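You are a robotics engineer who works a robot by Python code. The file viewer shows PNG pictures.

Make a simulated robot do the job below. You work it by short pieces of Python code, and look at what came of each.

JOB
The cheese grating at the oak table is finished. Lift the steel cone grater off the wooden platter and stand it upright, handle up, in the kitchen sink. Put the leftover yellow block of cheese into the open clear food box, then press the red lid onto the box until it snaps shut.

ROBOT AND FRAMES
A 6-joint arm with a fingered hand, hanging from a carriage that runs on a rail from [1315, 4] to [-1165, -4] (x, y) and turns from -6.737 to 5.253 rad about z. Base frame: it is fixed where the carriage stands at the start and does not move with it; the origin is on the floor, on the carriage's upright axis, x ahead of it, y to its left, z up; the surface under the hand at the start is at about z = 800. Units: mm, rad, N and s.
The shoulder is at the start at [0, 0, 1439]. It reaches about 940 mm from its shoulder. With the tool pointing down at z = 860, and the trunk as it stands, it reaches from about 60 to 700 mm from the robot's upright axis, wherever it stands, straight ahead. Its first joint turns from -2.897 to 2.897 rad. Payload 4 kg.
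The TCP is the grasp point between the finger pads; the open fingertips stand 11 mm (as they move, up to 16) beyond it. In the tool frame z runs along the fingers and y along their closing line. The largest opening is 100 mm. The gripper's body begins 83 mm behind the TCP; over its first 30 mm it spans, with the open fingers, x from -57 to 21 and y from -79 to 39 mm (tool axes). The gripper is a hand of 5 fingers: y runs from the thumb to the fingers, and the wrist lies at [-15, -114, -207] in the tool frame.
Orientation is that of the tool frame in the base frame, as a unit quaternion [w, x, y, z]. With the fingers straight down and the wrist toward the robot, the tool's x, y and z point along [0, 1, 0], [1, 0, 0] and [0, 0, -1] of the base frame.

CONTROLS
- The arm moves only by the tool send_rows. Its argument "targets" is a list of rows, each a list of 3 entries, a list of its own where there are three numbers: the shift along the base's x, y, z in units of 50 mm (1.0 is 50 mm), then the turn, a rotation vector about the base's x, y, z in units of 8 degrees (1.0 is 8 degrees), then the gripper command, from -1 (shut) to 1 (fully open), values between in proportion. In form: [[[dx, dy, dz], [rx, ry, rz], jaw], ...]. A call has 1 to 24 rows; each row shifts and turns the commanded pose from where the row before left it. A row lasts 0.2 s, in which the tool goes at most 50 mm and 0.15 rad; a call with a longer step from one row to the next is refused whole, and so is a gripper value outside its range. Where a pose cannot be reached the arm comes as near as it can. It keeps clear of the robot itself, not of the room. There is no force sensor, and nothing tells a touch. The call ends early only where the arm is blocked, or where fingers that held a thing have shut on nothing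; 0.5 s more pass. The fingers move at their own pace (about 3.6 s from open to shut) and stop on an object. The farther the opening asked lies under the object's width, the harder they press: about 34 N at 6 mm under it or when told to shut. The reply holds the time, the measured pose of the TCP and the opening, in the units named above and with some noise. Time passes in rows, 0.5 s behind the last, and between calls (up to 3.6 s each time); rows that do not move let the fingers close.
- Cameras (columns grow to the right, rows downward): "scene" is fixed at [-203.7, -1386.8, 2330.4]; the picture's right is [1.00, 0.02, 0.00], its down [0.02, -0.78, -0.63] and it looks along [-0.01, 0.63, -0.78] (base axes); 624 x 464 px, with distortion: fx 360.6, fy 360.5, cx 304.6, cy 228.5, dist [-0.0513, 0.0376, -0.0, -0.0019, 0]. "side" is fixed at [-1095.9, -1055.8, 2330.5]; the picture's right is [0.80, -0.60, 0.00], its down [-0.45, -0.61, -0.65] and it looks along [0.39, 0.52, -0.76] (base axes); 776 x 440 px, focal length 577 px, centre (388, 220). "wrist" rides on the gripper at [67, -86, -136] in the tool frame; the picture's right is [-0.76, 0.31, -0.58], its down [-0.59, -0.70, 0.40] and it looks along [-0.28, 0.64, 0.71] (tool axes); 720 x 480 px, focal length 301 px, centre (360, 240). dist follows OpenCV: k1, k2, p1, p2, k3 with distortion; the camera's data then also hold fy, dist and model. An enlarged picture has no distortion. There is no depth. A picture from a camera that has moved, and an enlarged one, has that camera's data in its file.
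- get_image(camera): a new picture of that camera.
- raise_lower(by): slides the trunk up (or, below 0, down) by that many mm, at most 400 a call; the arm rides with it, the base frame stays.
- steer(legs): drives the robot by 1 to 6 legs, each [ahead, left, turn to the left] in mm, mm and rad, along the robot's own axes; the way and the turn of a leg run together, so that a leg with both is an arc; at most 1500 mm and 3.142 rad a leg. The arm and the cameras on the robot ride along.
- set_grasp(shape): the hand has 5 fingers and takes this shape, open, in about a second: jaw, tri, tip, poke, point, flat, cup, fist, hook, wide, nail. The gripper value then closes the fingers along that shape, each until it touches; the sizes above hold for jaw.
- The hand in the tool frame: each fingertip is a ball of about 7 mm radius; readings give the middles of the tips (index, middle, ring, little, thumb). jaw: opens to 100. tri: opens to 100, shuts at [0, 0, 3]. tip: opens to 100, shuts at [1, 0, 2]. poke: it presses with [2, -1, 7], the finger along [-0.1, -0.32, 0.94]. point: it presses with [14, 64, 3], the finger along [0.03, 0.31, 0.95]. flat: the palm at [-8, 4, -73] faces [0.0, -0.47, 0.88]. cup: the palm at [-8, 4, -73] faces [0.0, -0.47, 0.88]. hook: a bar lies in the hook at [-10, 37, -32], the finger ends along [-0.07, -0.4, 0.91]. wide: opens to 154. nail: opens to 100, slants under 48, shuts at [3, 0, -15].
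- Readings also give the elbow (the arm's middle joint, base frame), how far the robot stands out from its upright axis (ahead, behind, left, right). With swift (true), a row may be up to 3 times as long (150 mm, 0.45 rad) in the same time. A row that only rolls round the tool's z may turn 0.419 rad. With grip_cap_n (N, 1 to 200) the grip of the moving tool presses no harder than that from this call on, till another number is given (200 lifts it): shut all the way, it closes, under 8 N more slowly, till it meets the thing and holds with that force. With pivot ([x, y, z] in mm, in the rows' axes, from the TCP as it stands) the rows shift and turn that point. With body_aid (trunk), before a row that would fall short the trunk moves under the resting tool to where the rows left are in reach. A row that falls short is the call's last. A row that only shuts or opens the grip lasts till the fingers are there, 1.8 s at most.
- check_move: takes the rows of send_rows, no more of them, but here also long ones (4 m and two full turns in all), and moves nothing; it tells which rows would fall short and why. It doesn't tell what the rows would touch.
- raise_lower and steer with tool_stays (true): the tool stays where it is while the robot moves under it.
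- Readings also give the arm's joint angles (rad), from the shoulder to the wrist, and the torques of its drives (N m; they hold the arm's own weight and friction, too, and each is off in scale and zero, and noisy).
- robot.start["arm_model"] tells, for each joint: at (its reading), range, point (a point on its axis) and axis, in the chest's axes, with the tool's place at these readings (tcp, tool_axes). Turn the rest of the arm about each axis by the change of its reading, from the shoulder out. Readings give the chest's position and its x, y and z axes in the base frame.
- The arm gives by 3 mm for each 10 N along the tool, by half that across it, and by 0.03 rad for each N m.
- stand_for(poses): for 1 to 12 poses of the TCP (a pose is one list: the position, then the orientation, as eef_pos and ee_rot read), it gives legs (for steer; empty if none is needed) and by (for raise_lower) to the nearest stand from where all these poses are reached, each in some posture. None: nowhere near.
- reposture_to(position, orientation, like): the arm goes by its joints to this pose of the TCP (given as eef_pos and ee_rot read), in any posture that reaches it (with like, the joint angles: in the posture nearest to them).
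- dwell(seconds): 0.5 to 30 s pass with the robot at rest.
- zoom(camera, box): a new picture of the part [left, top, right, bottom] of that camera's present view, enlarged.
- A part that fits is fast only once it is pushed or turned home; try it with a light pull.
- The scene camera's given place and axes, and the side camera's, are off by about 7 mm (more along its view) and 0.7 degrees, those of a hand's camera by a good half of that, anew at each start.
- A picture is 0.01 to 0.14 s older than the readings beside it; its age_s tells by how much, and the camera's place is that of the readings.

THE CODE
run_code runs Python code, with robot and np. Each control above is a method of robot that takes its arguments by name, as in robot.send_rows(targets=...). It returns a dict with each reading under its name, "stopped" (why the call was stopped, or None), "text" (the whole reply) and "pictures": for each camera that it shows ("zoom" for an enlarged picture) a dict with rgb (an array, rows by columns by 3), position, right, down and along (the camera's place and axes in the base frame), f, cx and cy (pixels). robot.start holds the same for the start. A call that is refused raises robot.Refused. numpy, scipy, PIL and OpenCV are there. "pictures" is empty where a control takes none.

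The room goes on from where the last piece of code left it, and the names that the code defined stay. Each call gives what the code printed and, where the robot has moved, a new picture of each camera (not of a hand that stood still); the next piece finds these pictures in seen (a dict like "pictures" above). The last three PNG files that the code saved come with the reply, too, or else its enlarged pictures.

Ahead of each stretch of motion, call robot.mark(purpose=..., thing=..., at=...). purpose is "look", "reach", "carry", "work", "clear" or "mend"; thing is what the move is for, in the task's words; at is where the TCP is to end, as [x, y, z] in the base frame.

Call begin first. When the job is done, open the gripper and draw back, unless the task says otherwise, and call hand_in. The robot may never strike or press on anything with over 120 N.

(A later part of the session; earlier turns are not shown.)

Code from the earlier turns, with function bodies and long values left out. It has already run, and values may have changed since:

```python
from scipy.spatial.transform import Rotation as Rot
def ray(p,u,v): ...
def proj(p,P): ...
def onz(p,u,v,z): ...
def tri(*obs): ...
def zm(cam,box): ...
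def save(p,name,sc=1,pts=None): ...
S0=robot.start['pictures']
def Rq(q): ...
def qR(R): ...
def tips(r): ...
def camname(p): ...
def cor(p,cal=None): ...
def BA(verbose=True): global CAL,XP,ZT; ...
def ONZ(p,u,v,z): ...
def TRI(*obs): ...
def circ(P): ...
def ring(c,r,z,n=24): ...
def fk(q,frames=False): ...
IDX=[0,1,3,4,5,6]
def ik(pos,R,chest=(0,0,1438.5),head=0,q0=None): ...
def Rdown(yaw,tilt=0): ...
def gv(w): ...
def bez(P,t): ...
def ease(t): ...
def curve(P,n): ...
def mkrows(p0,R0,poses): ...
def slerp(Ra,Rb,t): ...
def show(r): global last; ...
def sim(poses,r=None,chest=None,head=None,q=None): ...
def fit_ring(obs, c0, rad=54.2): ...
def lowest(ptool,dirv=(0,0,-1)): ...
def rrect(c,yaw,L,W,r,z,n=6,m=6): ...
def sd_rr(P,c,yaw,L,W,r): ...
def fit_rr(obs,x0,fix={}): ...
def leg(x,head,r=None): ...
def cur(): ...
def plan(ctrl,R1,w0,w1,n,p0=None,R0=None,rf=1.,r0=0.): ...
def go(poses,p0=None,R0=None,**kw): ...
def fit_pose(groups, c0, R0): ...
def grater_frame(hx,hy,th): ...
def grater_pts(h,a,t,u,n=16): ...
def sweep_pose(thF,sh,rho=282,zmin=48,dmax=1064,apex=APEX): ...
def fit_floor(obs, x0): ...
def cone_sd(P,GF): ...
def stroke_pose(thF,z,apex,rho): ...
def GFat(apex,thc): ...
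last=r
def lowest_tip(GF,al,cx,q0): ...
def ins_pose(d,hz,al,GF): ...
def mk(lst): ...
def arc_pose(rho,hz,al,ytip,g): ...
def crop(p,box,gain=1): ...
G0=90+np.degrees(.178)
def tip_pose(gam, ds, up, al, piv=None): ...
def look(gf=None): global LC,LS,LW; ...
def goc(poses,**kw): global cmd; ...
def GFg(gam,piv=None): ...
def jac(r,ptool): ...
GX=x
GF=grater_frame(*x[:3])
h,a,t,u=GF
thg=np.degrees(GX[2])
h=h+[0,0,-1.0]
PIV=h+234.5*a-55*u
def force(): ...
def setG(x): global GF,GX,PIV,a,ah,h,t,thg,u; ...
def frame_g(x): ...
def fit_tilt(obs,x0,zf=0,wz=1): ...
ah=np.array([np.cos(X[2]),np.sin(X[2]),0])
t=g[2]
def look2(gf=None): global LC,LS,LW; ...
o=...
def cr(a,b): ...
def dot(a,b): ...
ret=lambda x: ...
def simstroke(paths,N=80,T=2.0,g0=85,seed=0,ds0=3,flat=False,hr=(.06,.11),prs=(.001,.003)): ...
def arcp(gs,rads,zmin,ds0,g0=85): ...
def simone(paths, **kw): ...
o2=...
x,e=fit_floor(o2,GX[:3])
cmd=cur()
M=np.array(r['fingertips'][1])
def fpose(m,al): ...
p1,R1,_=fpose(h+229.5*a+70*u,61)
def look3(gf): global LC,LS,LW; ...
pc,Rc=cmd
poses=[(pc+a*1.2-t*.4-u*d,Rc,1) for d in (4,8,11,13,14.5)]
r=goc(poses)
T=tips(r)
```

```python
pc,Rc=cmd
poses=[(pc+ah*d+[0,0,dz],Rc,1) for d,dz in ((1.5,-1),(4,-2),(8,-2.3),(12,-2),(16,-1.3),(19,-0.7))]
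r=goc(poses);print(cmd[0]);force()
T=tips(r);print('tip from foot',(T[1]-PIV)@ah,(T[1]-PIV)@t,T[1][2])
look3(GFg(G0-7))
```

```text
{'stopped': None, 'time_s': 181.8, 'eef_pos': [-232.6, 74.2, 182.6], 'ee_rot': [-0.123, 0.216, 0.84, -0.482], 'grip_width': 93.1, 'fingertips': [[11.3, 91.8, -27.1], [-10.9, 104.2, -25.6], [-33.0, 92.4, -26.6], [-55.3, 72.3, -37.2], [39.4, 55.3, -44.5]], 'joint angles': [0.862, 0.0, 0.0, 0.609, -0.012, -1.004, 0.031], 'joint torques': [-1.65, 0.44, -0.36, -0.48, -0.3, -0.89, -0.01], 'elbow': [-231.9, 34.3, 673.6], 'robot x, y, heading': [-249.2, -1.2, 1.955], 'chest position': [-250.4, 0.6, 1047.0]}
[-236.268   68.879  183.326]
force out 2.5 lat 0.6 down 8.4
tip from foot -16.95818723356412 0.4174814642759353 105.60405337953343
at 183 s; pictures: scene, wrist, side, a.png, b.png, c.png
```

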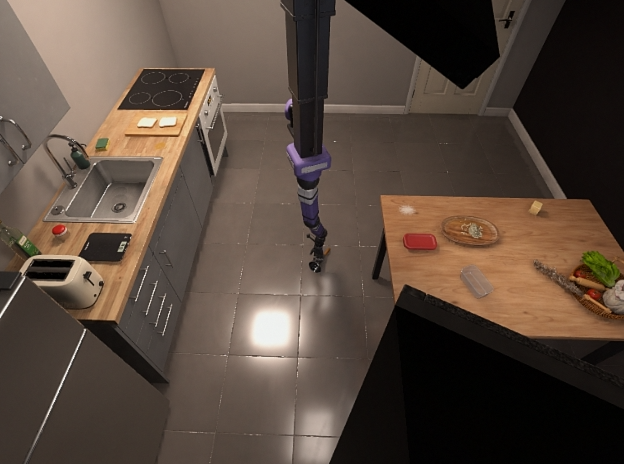

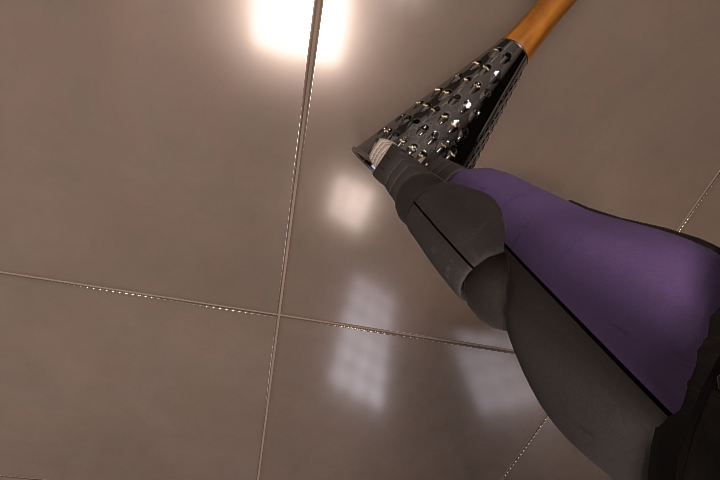

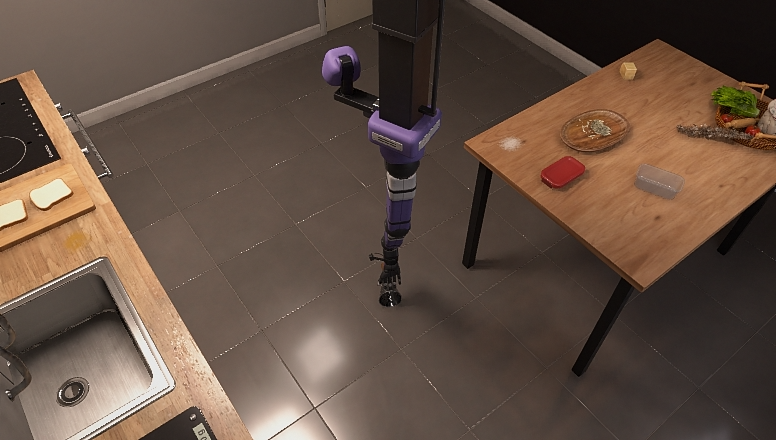

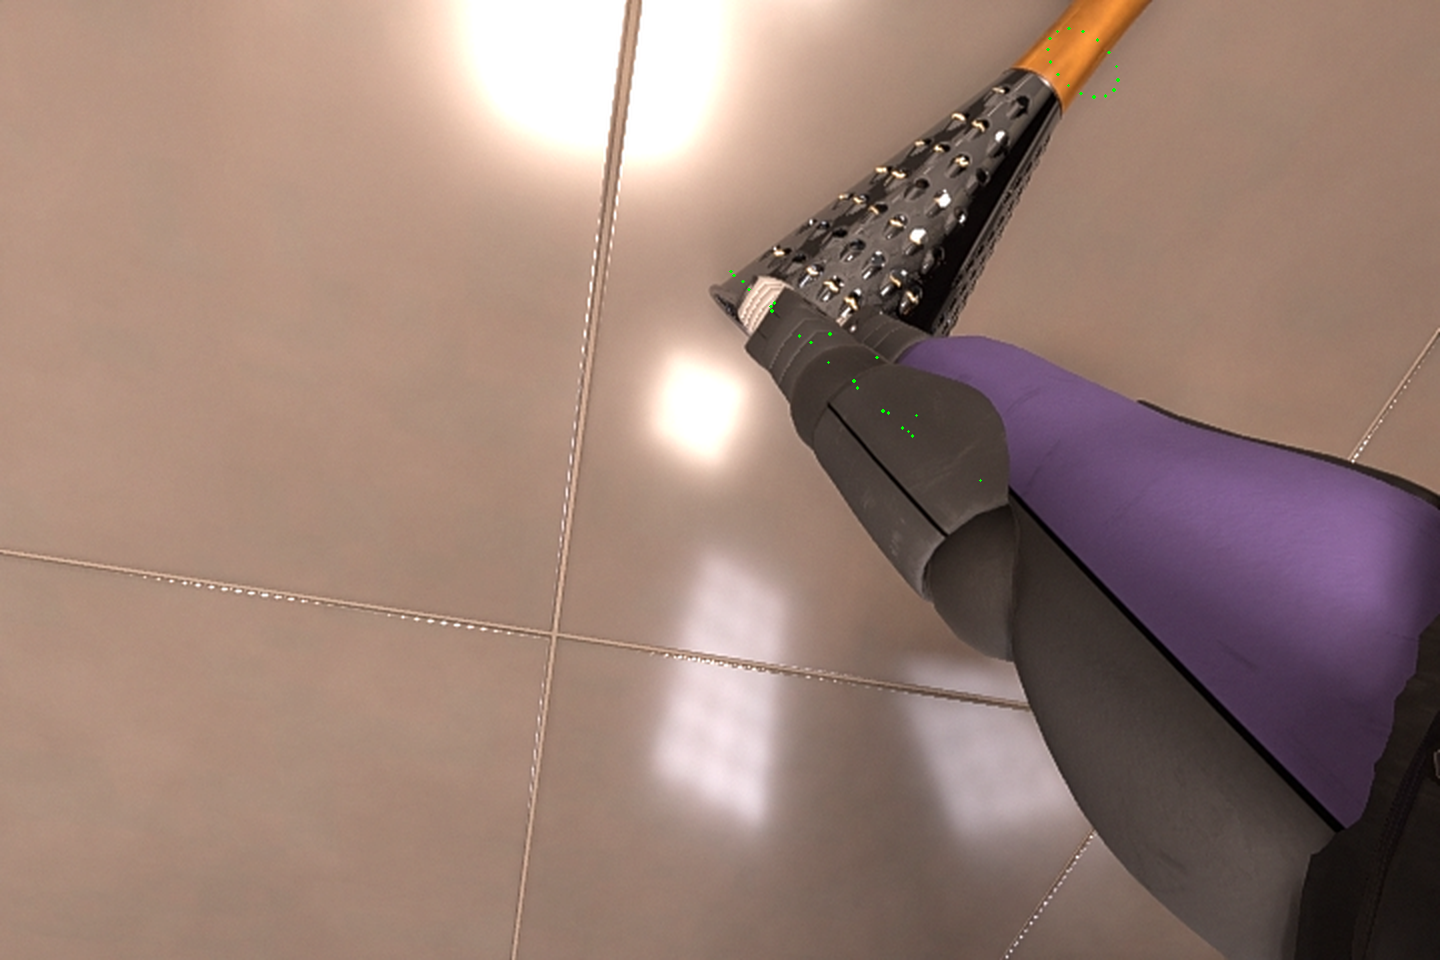

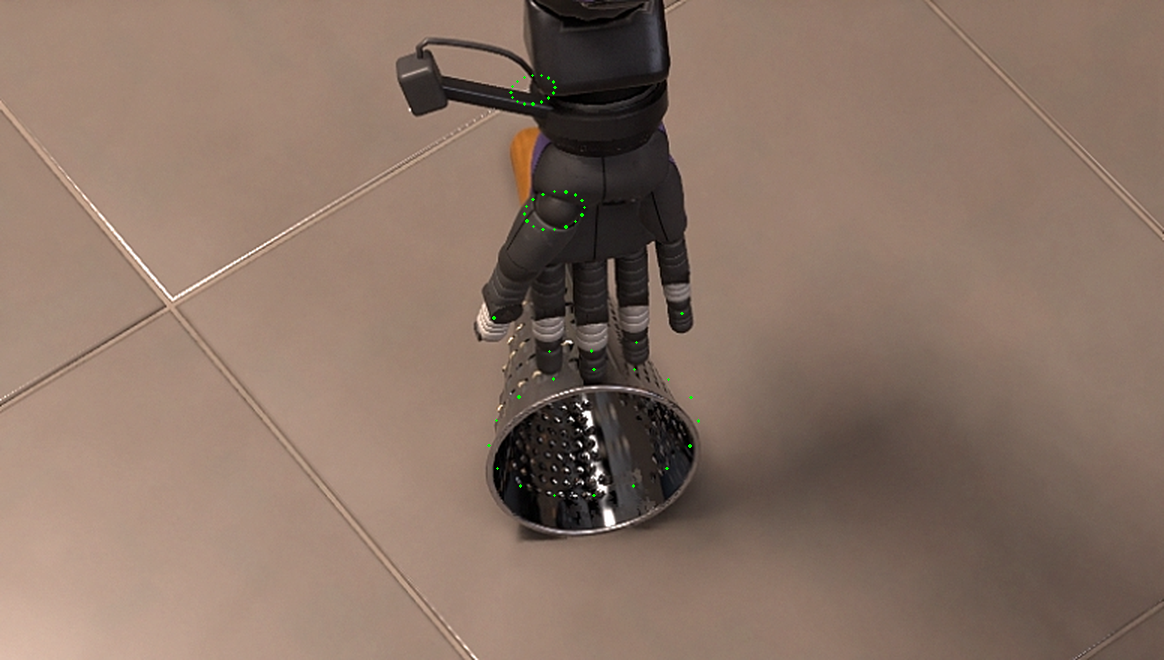

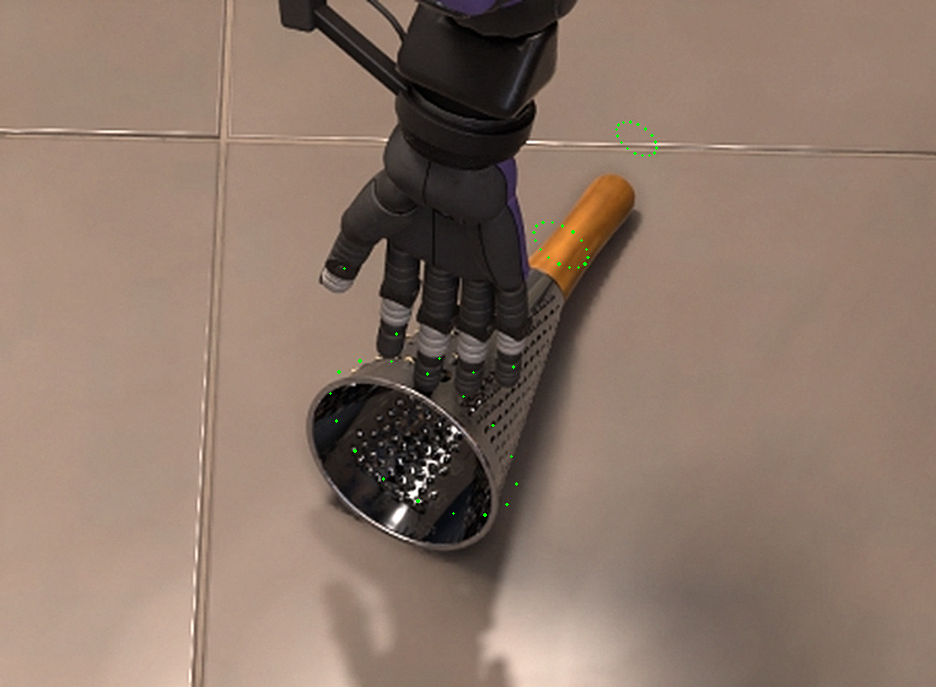

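```python
pc,Rc=cmd
poses=[(pc-ah*3+[0,0,5],Rc,1),(pc-ah*5+[0,0,14],slerp(Rc,Rdown(thg+180,-54),.5),1),(pc-ah*8+[0,0,16],Rdown(thg+180,-54),1)]
r=goc(poses)
r=robot.set_grasp(shape='wide');r=robot.dwell(seconds=.8);show(r)
look3(GFg(G0,PIV+ah*22))
```

```text
{'stopped': None, 'time_s': 183.7, 'eef_pos': [-232.8, 76.3, 199.7], 'ee_rot': [-0.114, 0.222, 0.863, -0.439], 'grip_width': 93.1, 'fingertips': [[11.3, 91.8, -27.1], [-10.8, 100.8, -21.6], [-33.0, 92.4, -26.6], [-55.3, 72.3, -37.2], [39.4, 55.3, -44.5]], 'joint angles': [0.862, -0.166, 0.0, 0.935, -0.019, -1.066, 0.038], 'joint torques': [-1.52, 0.54, -0.51, 2.8, -0.28, -0.23, -0.02], 'elbow': [-260.9, -21.3, 675.3], 'robot x, y, heading': [-249.2, -1.2, 1.955], 'chest position': [-251.1, -1.1, 1047.2]}
{'stopped': None, 'time_s': 185.5, 'eef_pos': [-232.7, 76.5, 199.6], 'ee_rot': [-0.114, 0.221, 0.863, -0.44], 'grip_width': 153.5, 'fingertips': [[6.1, 83.6, -20.0], [-10.9, 84.1, -15.5], [-26.8, 84.8, -19.6], [-47.1, 76.3, -42.6], [0.5, -84.8, -14.2]], 'joint angles': [0.862, -0.164, 0.0, 0.934, -0.019, -1.066, 0.038], 'joint torques': [-2.0, 0.65, -0.15, 2.75, -0.17, -0.39, -0.02], 'elbow': [-262.8, -19.7, 676.1], 'robot x, y, heading': [-249.2, -1.2, 1.955], 'chest position': [-251.2, -1.1, 1047.2]}
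at 186 s; pictures: scene, wrist, side, a.png, b.png, c.png
```

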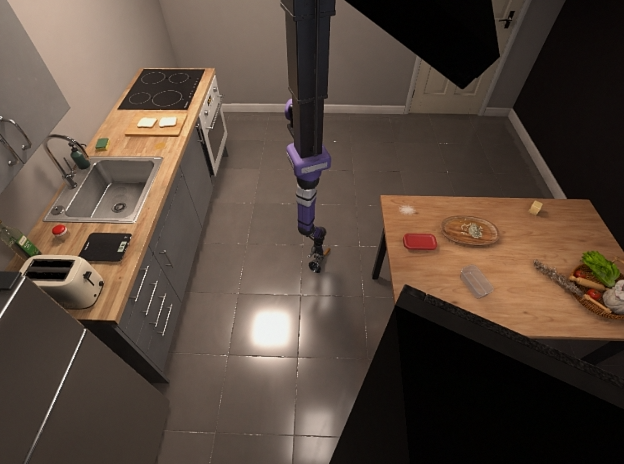

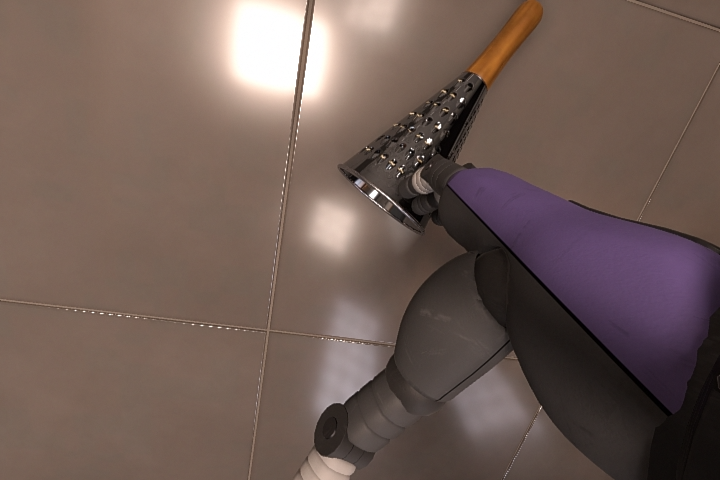

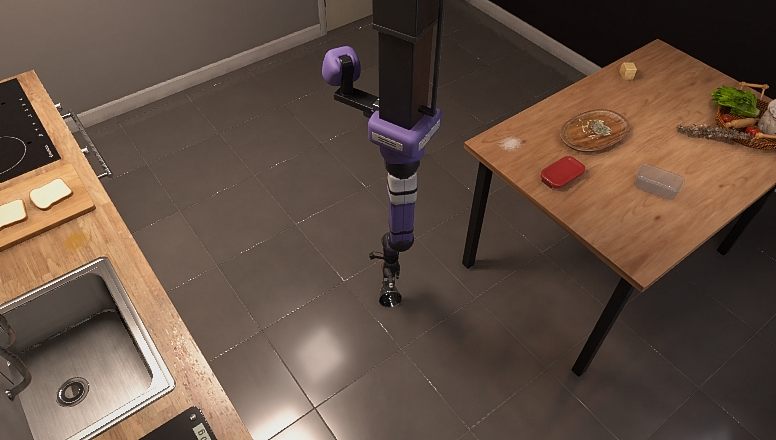

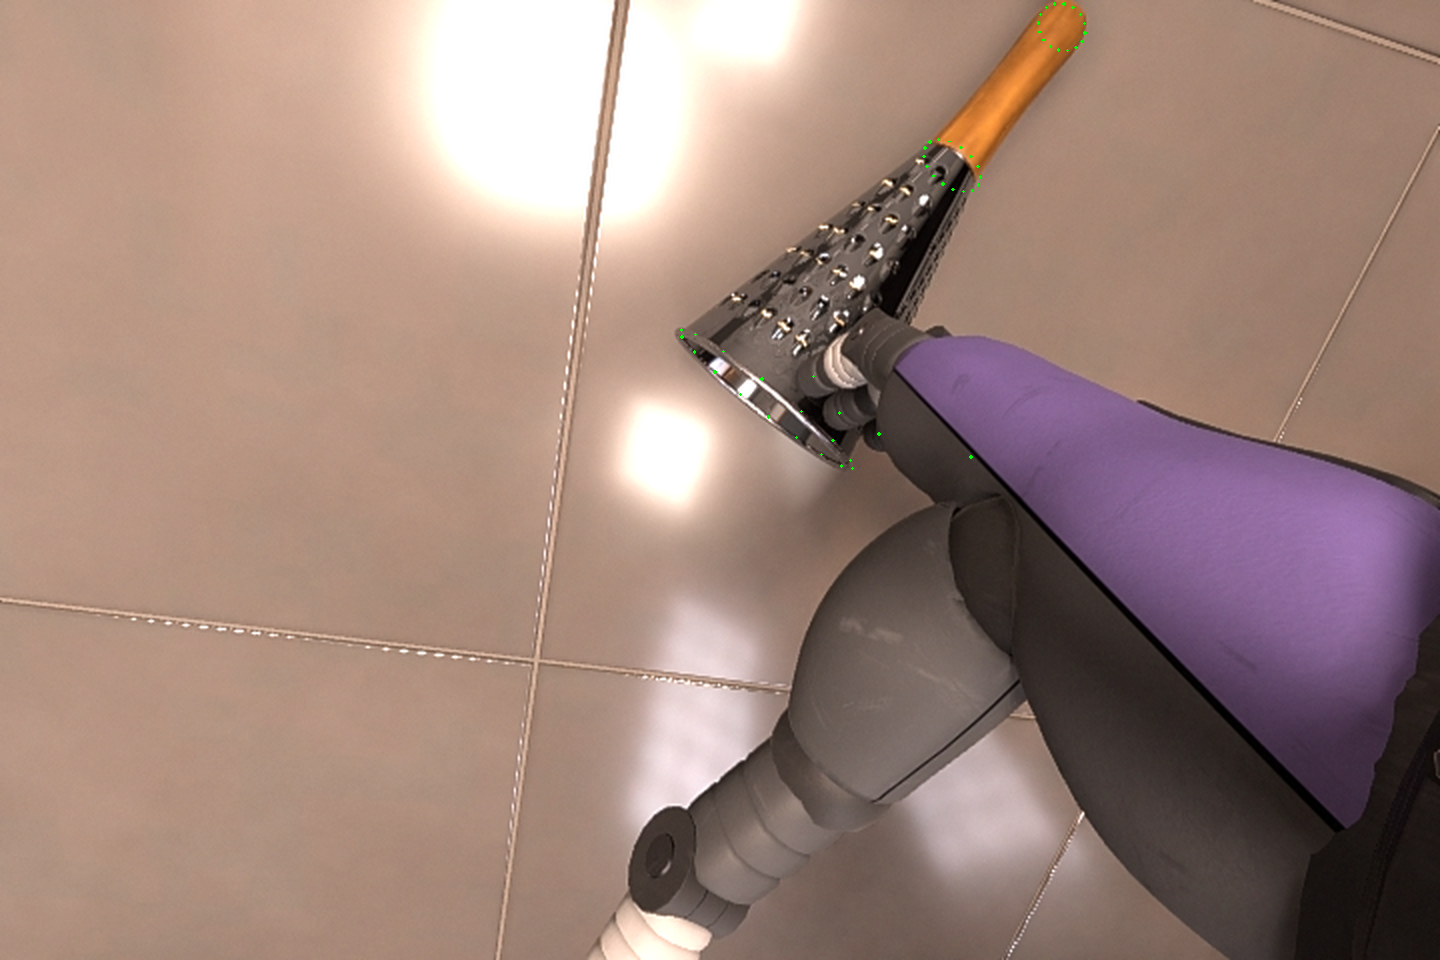

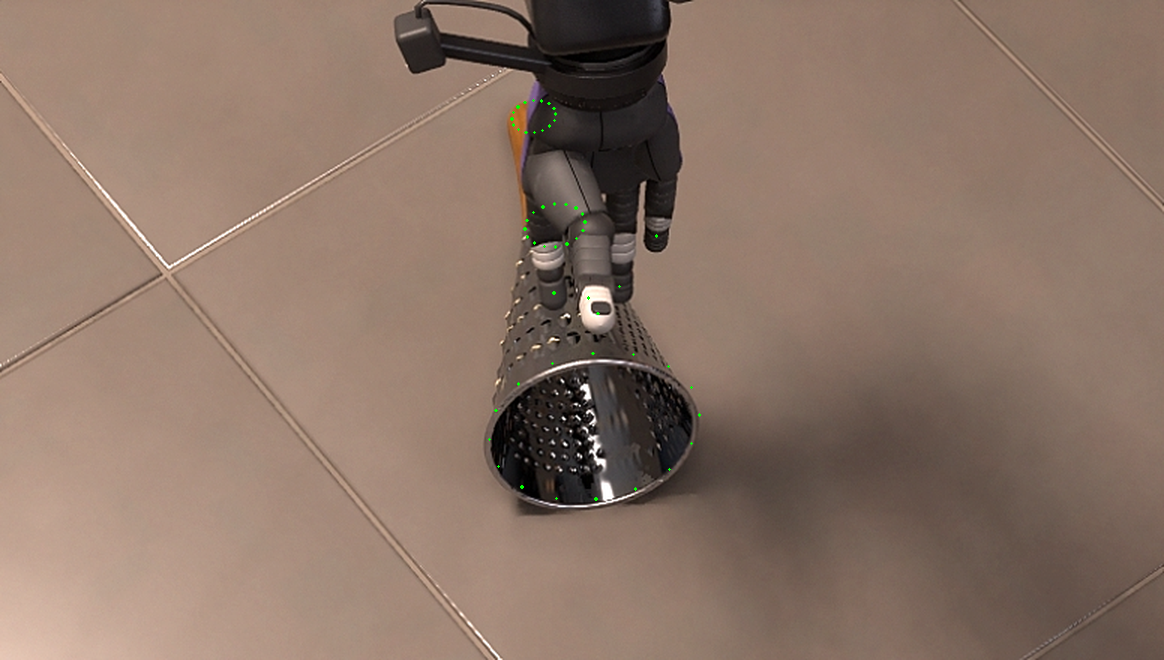

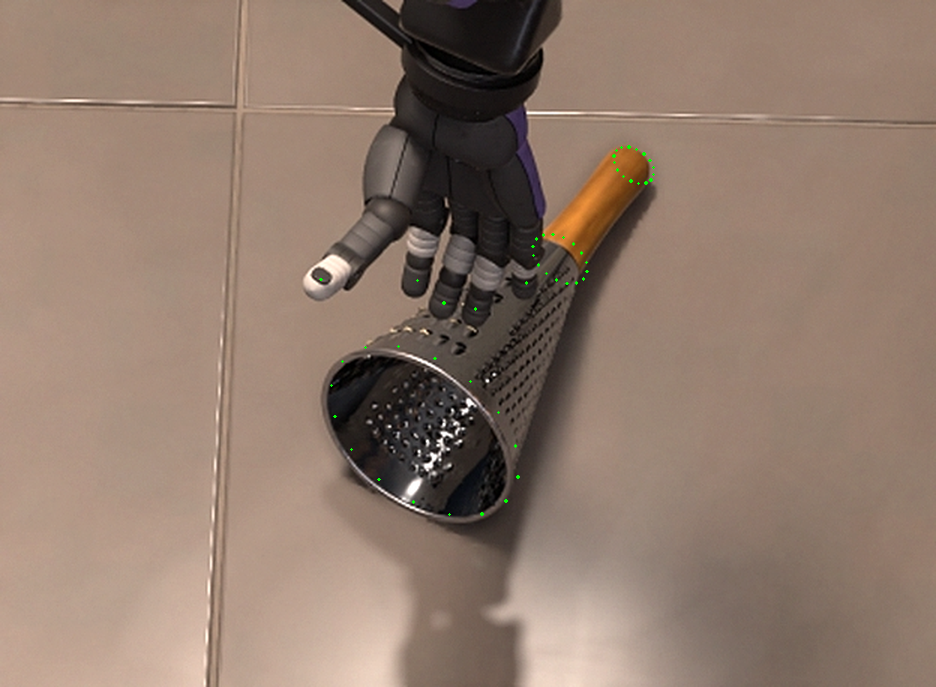

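```python
o=[(LW,'rim',u_/2,v_/2) for u_,v_ in [(678,334),(700,340),(760,378),(825,430),(848,466),(800,441),(740,396),(700,361)]]+[(LW,'end',531,12),(LS,'rim',486/1.5,445/1.5),(LS,'rim',595/1.5,361/1.5),(LS,'rim',696/1.5,420/1.5),(LS,'rim',590/1.5,506/1.5)]
x,e=fit_floor(o,[-91,311,-2.07]);print(x,np.degrees(x[2]),e);setG(x)
ft=np.array(last['fingertips']);M=(ft[1]+ft[2])/2;e_=(ft[1]-ft[2])/np.linalg.norm(ft[1]-ft[2])
C=slerp(Rot.identity(),Rot.align_vectors([[1,0,0]],[e_])[0],.9)
def fpose(m,al): 
    R=Rdown(thg+180,-al)*C;return m-R.apply(M),R,1
p1,R1,_=fpose(h+231*a+67*u,53)
poses=[(p,R,1) for p,R,_ in plan([p1+[0,0,6],p1],R1,0,0,5,*cmd,rf=.9)]
r=goc(poses);free=np.array(last['joint torques'])[IDX]
T=tips(r);print('s',(T-h)@a,'lat',(T-h)@t,'up',(T-h)@u)
pc,Rc=cmd;m=(T[1]+T[2])/2
poses=[(pc+(h+a*231.5+u*up)-m,Rc,1) for up in (64,61,58.5,56.5,55.5)]
r=goc(poses);print(cmd[0]);force()
T=tips(r);print('s',(T-h)@a,'lat',(T-h)@t,'up',(T-h)@u)
look3(GF)
```

```text
[-92.049 311.259  -2.068  -0.428] -118.5144893887819 1.4
{'stopped': None, 'time_s': 187.0, 'eef_pos': [-247.6, 81.6, 176.8], 'ee_rot': [-0.199, 0.283, 0.846, -0.407], 'grip_width': 153.5, 'fingertips': [[6.1, 83.6, -20.0], [-10.9, 84.1, -15.5], [-26.8, 84.8, -19.6], [-47.1, 76.3, -42.6], [0.5, -84.8, -14.2]], 'joint angles': [1.087, -0.096, 0.0, 0.728, -0.166, -0.918, 0.098], 'joint torques': [-2.36, 0.86, -0.31, 2.23, -0.39, -0.32, -0.03], 'elbow': [-250.9, 1.4, 673.6], 'robot x, y, heading': [-249.2, -1.2, 1.955], 'chest position': [-251.3, -1.2, 1047.2]}
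s [225.878 231.494 231.099 225.744 353.739] lat [-25.593 -10.019   6.41   31.018 -27.345] up [ 73.497  67.548  67.791  87.263 183.371]
{'stopped': None, 'time_s': 188.4, 'eef_pos': [-244.4, 82.3, 165.3], 'ee_rot': [-0.194, 0.285, 0.851, -0.396], 'grip_width': 153.2, 'fingertips': [[6.1, 83.6, -20.0], [-11.7, 82.0, -15.2], [-26.8, 84.8, -19.6], [-47.1, 76.3, -42.6], [0.5, -84.8, -14.2]], 'joint angles': [1.087, -0.056, 0.0, 0.625, -0.147, -0.833, 0.073], 'joint torques': [-2.58, -1.21, -0.1, 0.11, 0.04, -0.23, -0.01], 'elbow': [-239.8, 11.8, 675.0], 'robot x, y, heading': [-249.2, -1.2, 1.955], 'chest position': [-251.0, -0.6, 1047.3]}
[-245.679   78.209  164.14 ]
force out 0.4 lat -0.3 down 13.9
s [220.697 228.096 225.84  221.037 351.31 ] lat [-22.683  -6.452   9.347  33.834 -25.432] up [ 64.502  59.577  58.879  78.645 171.068]
at 188 s; pictures: scene, wrist, side, a.png, b.png, c.png
```

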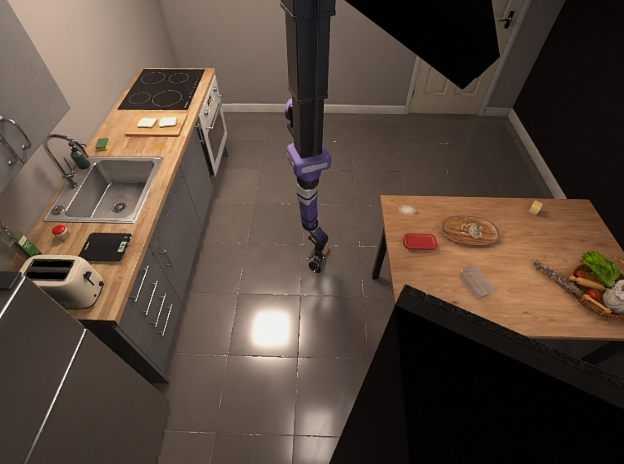

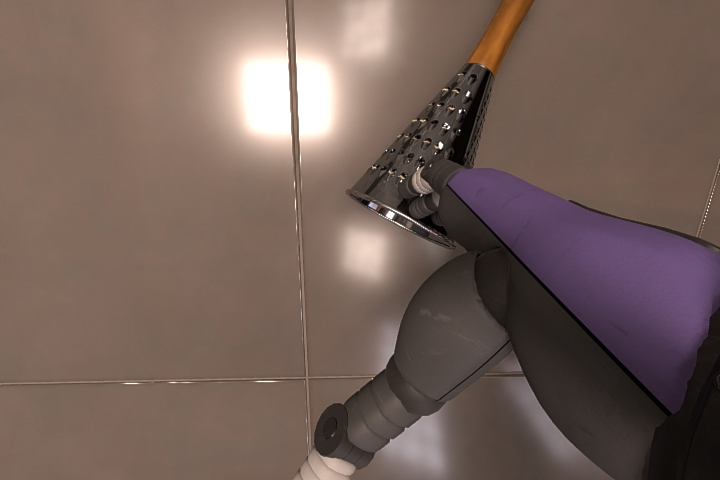

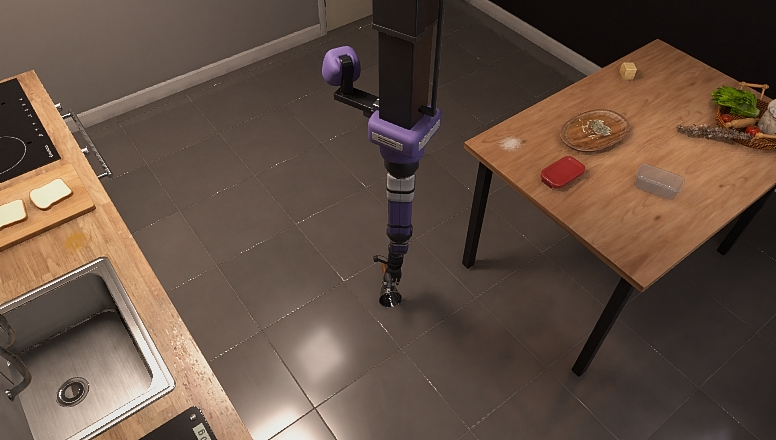

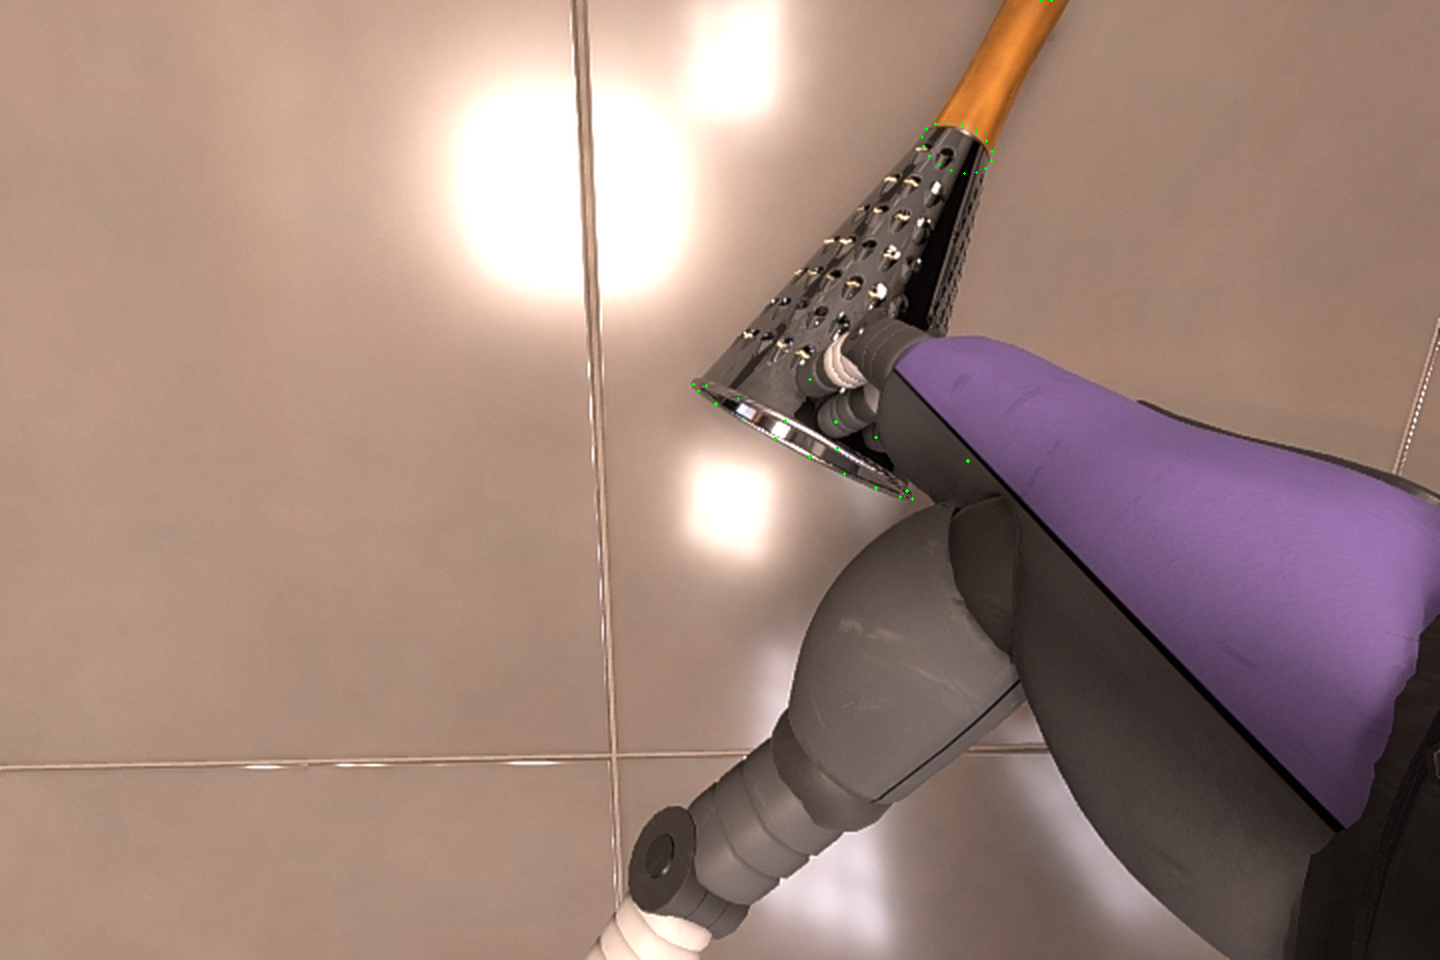

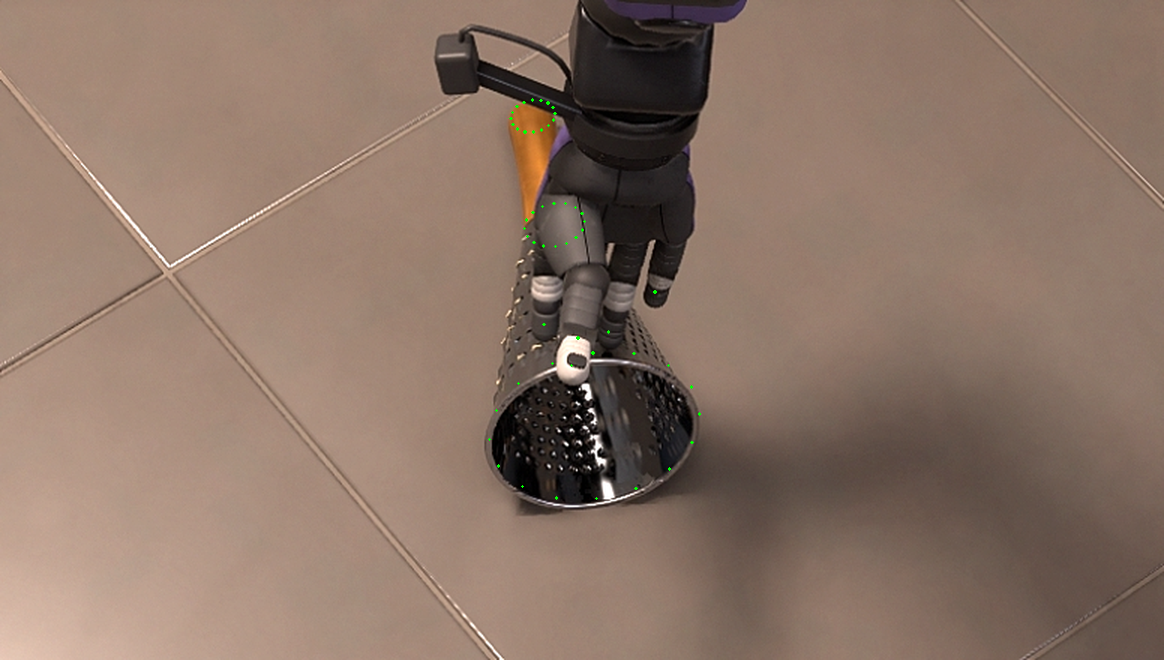

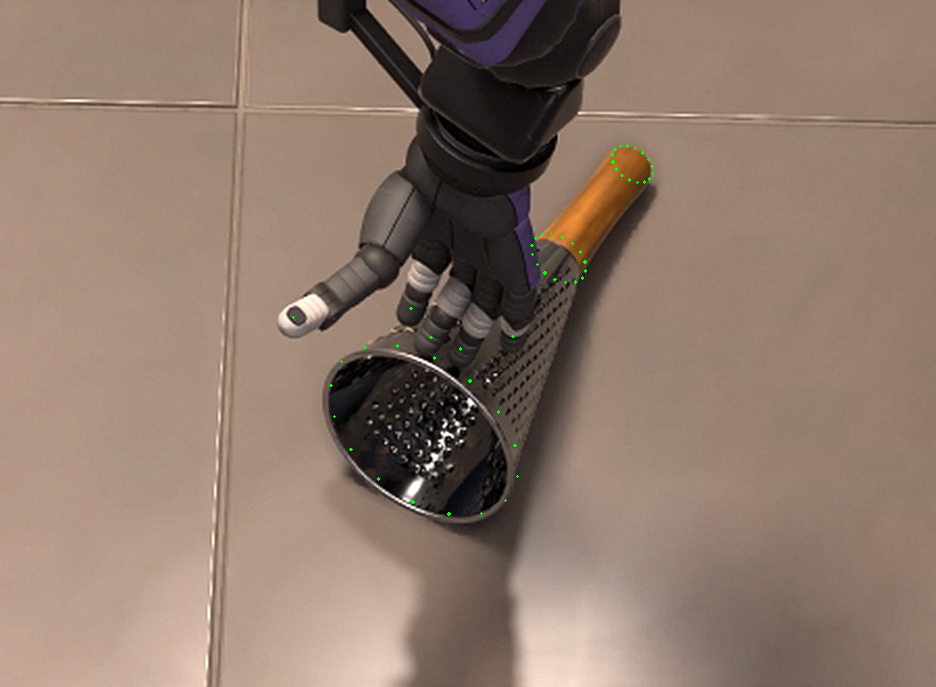

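```python
look3(GF)
force()
print(ah,t,a,u,h,PIV,M,free,thg)
print(tips(last))
```

```text
force out 0.4 lat -0.3 down 13.9
[-0.477 -0.879  0.   ] [ 0.879 -0.477  0.   ] [-0.47  -0.865  0.177] [0.085 0.156 0.984] [-92.049 311.259  10.   ] [-206.875   99.903   -2.61 ] [-18.85  84.45 -17.55] [-2.36  0.86  2.23 -0.39 -0.32 -0.03] -118.5144893887819
[[-210.22   141.261  112.56 ]
 [-199.851  126.348  109.023]
 [-184.967  120.648  107.937]
 [-159.523  116.188  126.539]
 [-264.994   46.198  240.569]]
at 188 s; pictures: a.png, b.png, c.png
```

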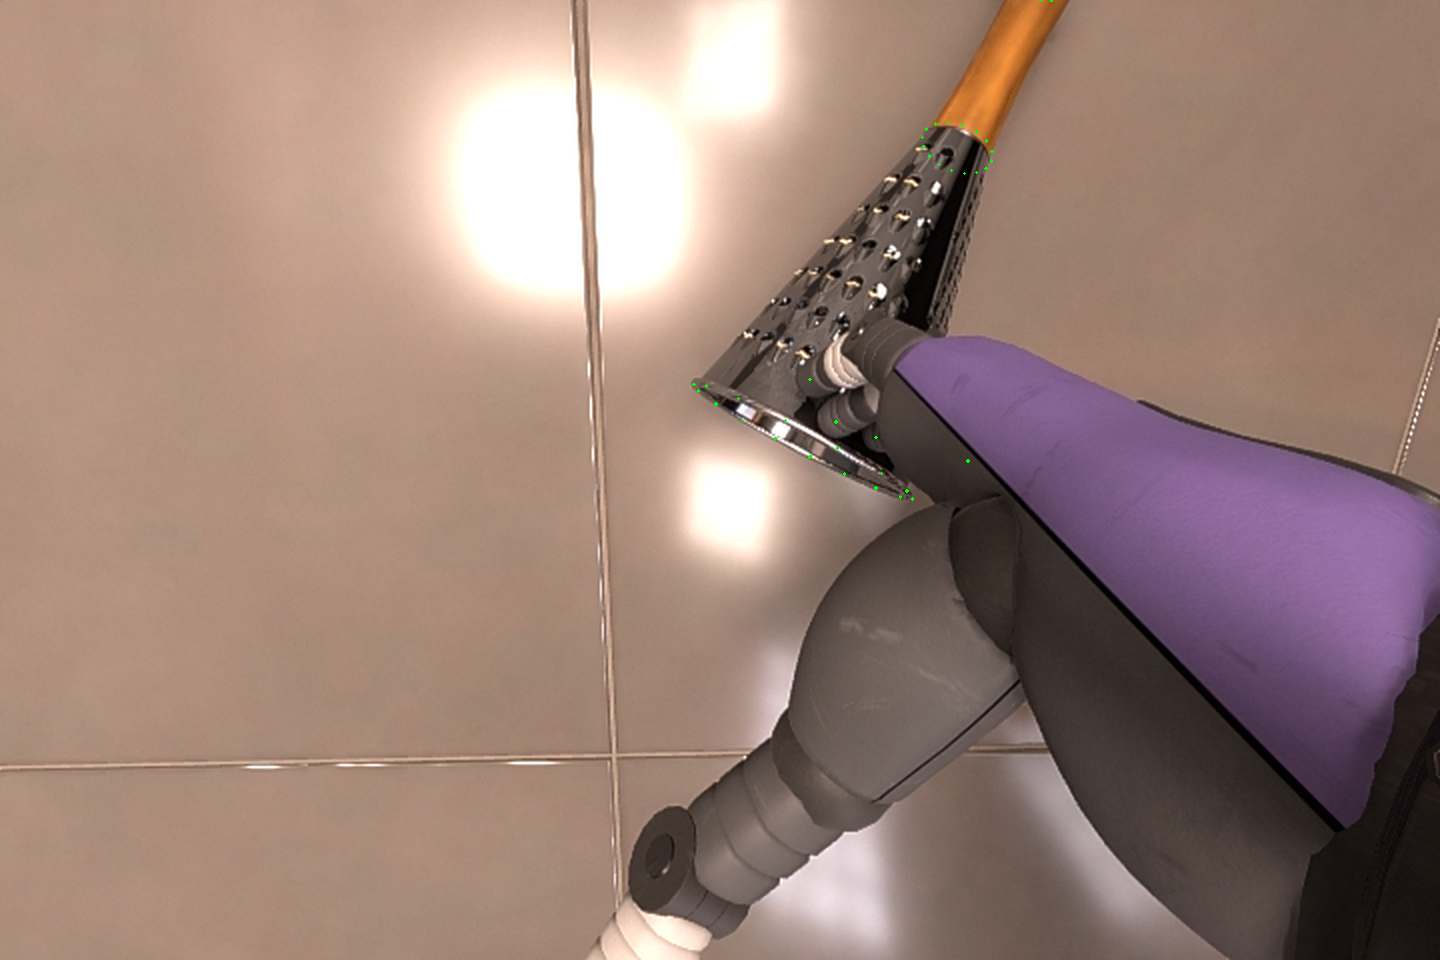

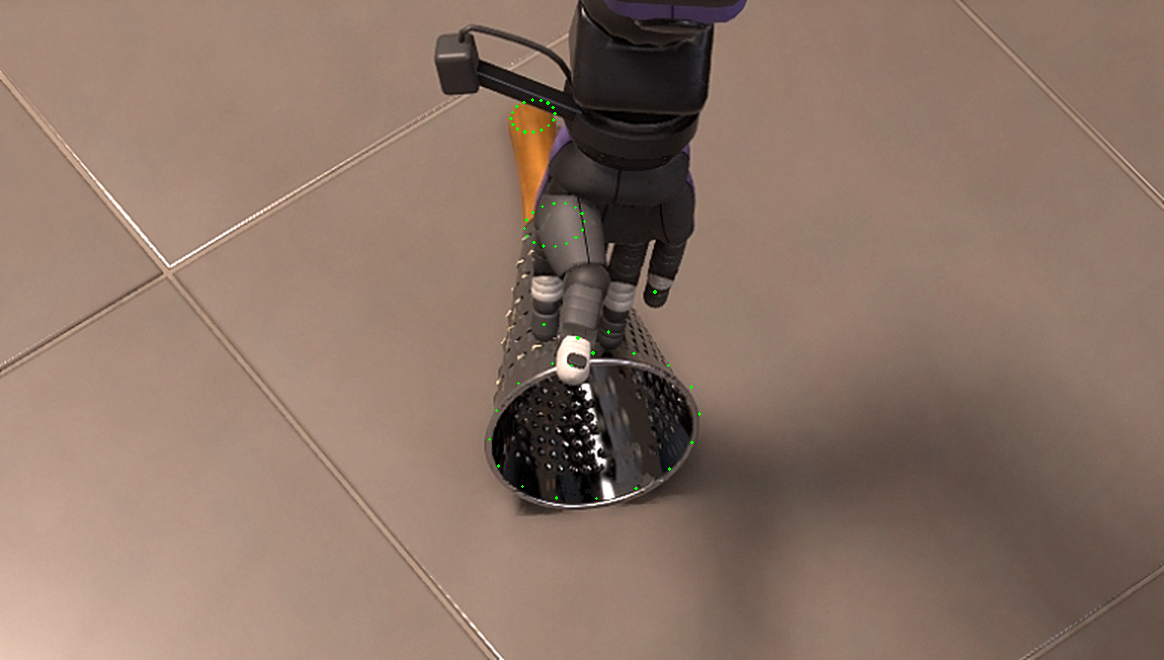

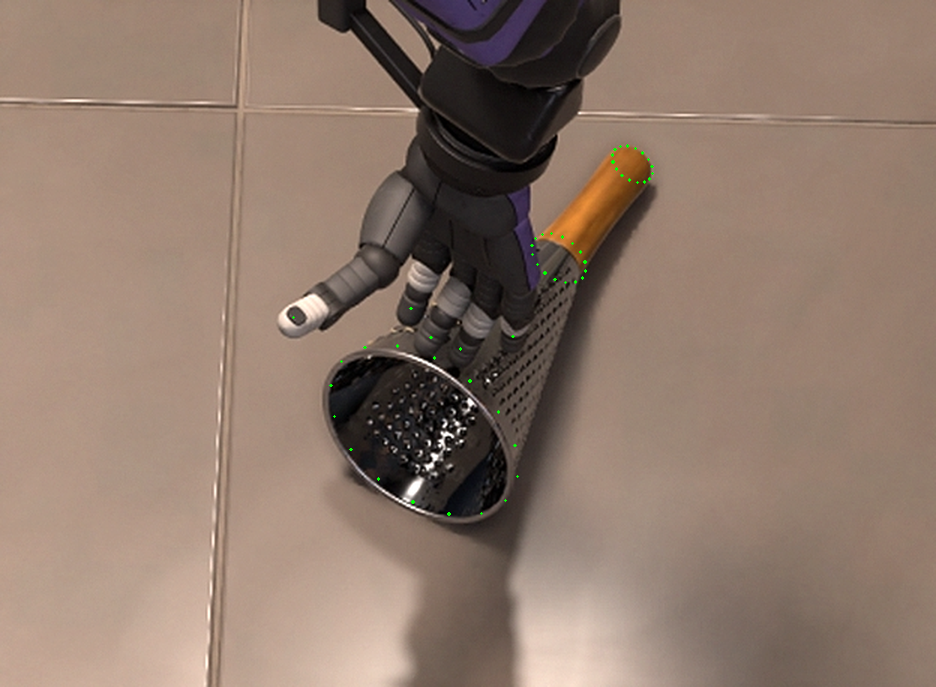

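```python
p0,R0=cmd
Z=np.array([0,0,1.])
prof=[(0.5,-2.5),(4,-2.6),(9,-2.1),(14,-1.0),(19,0.4),(24,1.8),(29,3.0)]
poses=[(p0+ah*o+Z*z,R0,1) for o,z in prof]
sim(poses)
robot.mark(purpose='mend',thing='steel cone grater',at=poses[-1][0].tolist())
r=goc(poses)
force();print(tips(last))
look3(GFg(87))
```

```text
[-246.   78.  162.] [ 1.1  -0.02  0.    0.54 -0.14 -0.81  0.06] 0.0 [-231.   23.  676.] [-154.  129.  374.]
[-248.   75.  162.] [ 1.1  -0.03  0.    0.55 -0.14 -0.81  0.06] 0.0 [-233.   19.  675.] [-155.  126.  373.]
[-250.   70.  162.] [ 1.11 -0.05  0.    0.58 -0.14 -0.82  0.05] 0.0 [-238.   14.  675.] [-158.  122.  374.]
[-252.   66.  163.] [ 1.11 -0.07  0.    0.61 -0.14 -0.83  0.05] 0.0 [-243.    8.  674.] [-160.  117.  375.]
[-255.   62.  165.] [ 1.12 -0.09  0.    0.65 -0.14 -0.84  0.04] 0.0 [-249.    2.  674.] [-162.  113.  376.]
[-257.   57.  166.] [ 1.13 -0.11  0.    0.68 -0.13 -0.86  0.03] 0.0 [-254.   -4.  674.] [-165.  108.  378.]
[-260.   53.  167.] [ 1.14 -0.13  0.    0.7  -0.13 -0.86  0.02] 0.0 [-259.   -9.  674.] [-167.  104.  379.]
{'stopped': None, 'time_s': 190.3, 'eef_pos': [-259.2, 53.1, 166.9], 'ee_rot': [-0.198, 0.282, 0.847, -0.406], 'grip_width': 153.1, 'fingertips': [[6.1, 83.6, -20.0], [-11.9, 82.3, -15.2], [-27.0, 83.9, -20.4], [-47.1, 76.3, -42.6], [0.5, -84.8, -14.2]], 'joint angles': [1.133, -0.131, 0.0, 0.702, -0.134, -0.859, 0.023], 'joint torques': [-2.7, 0.62, -0.47, 1.53, -0.33, -0.27, 0.04], 'elbow': [-259.7, -8.1, 672.8], 'robot x, y, heading': [-249.2, -1.2, 1.955], 'chest position': [-251.1, -1.0, 1047.2]}
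force out -0.3 lat -0.5 down 5.3
[[-226.106  111.284  112.627]
 [-215.494   96.375  108.908]
 [-200.538   90.555  109.105]
 [-175.095   86.621  126.187]
 [-278.424   18.195  243.09 ]]
at 190 s; pictures: scene, wrist, side, a.png, b.png, c.png
```

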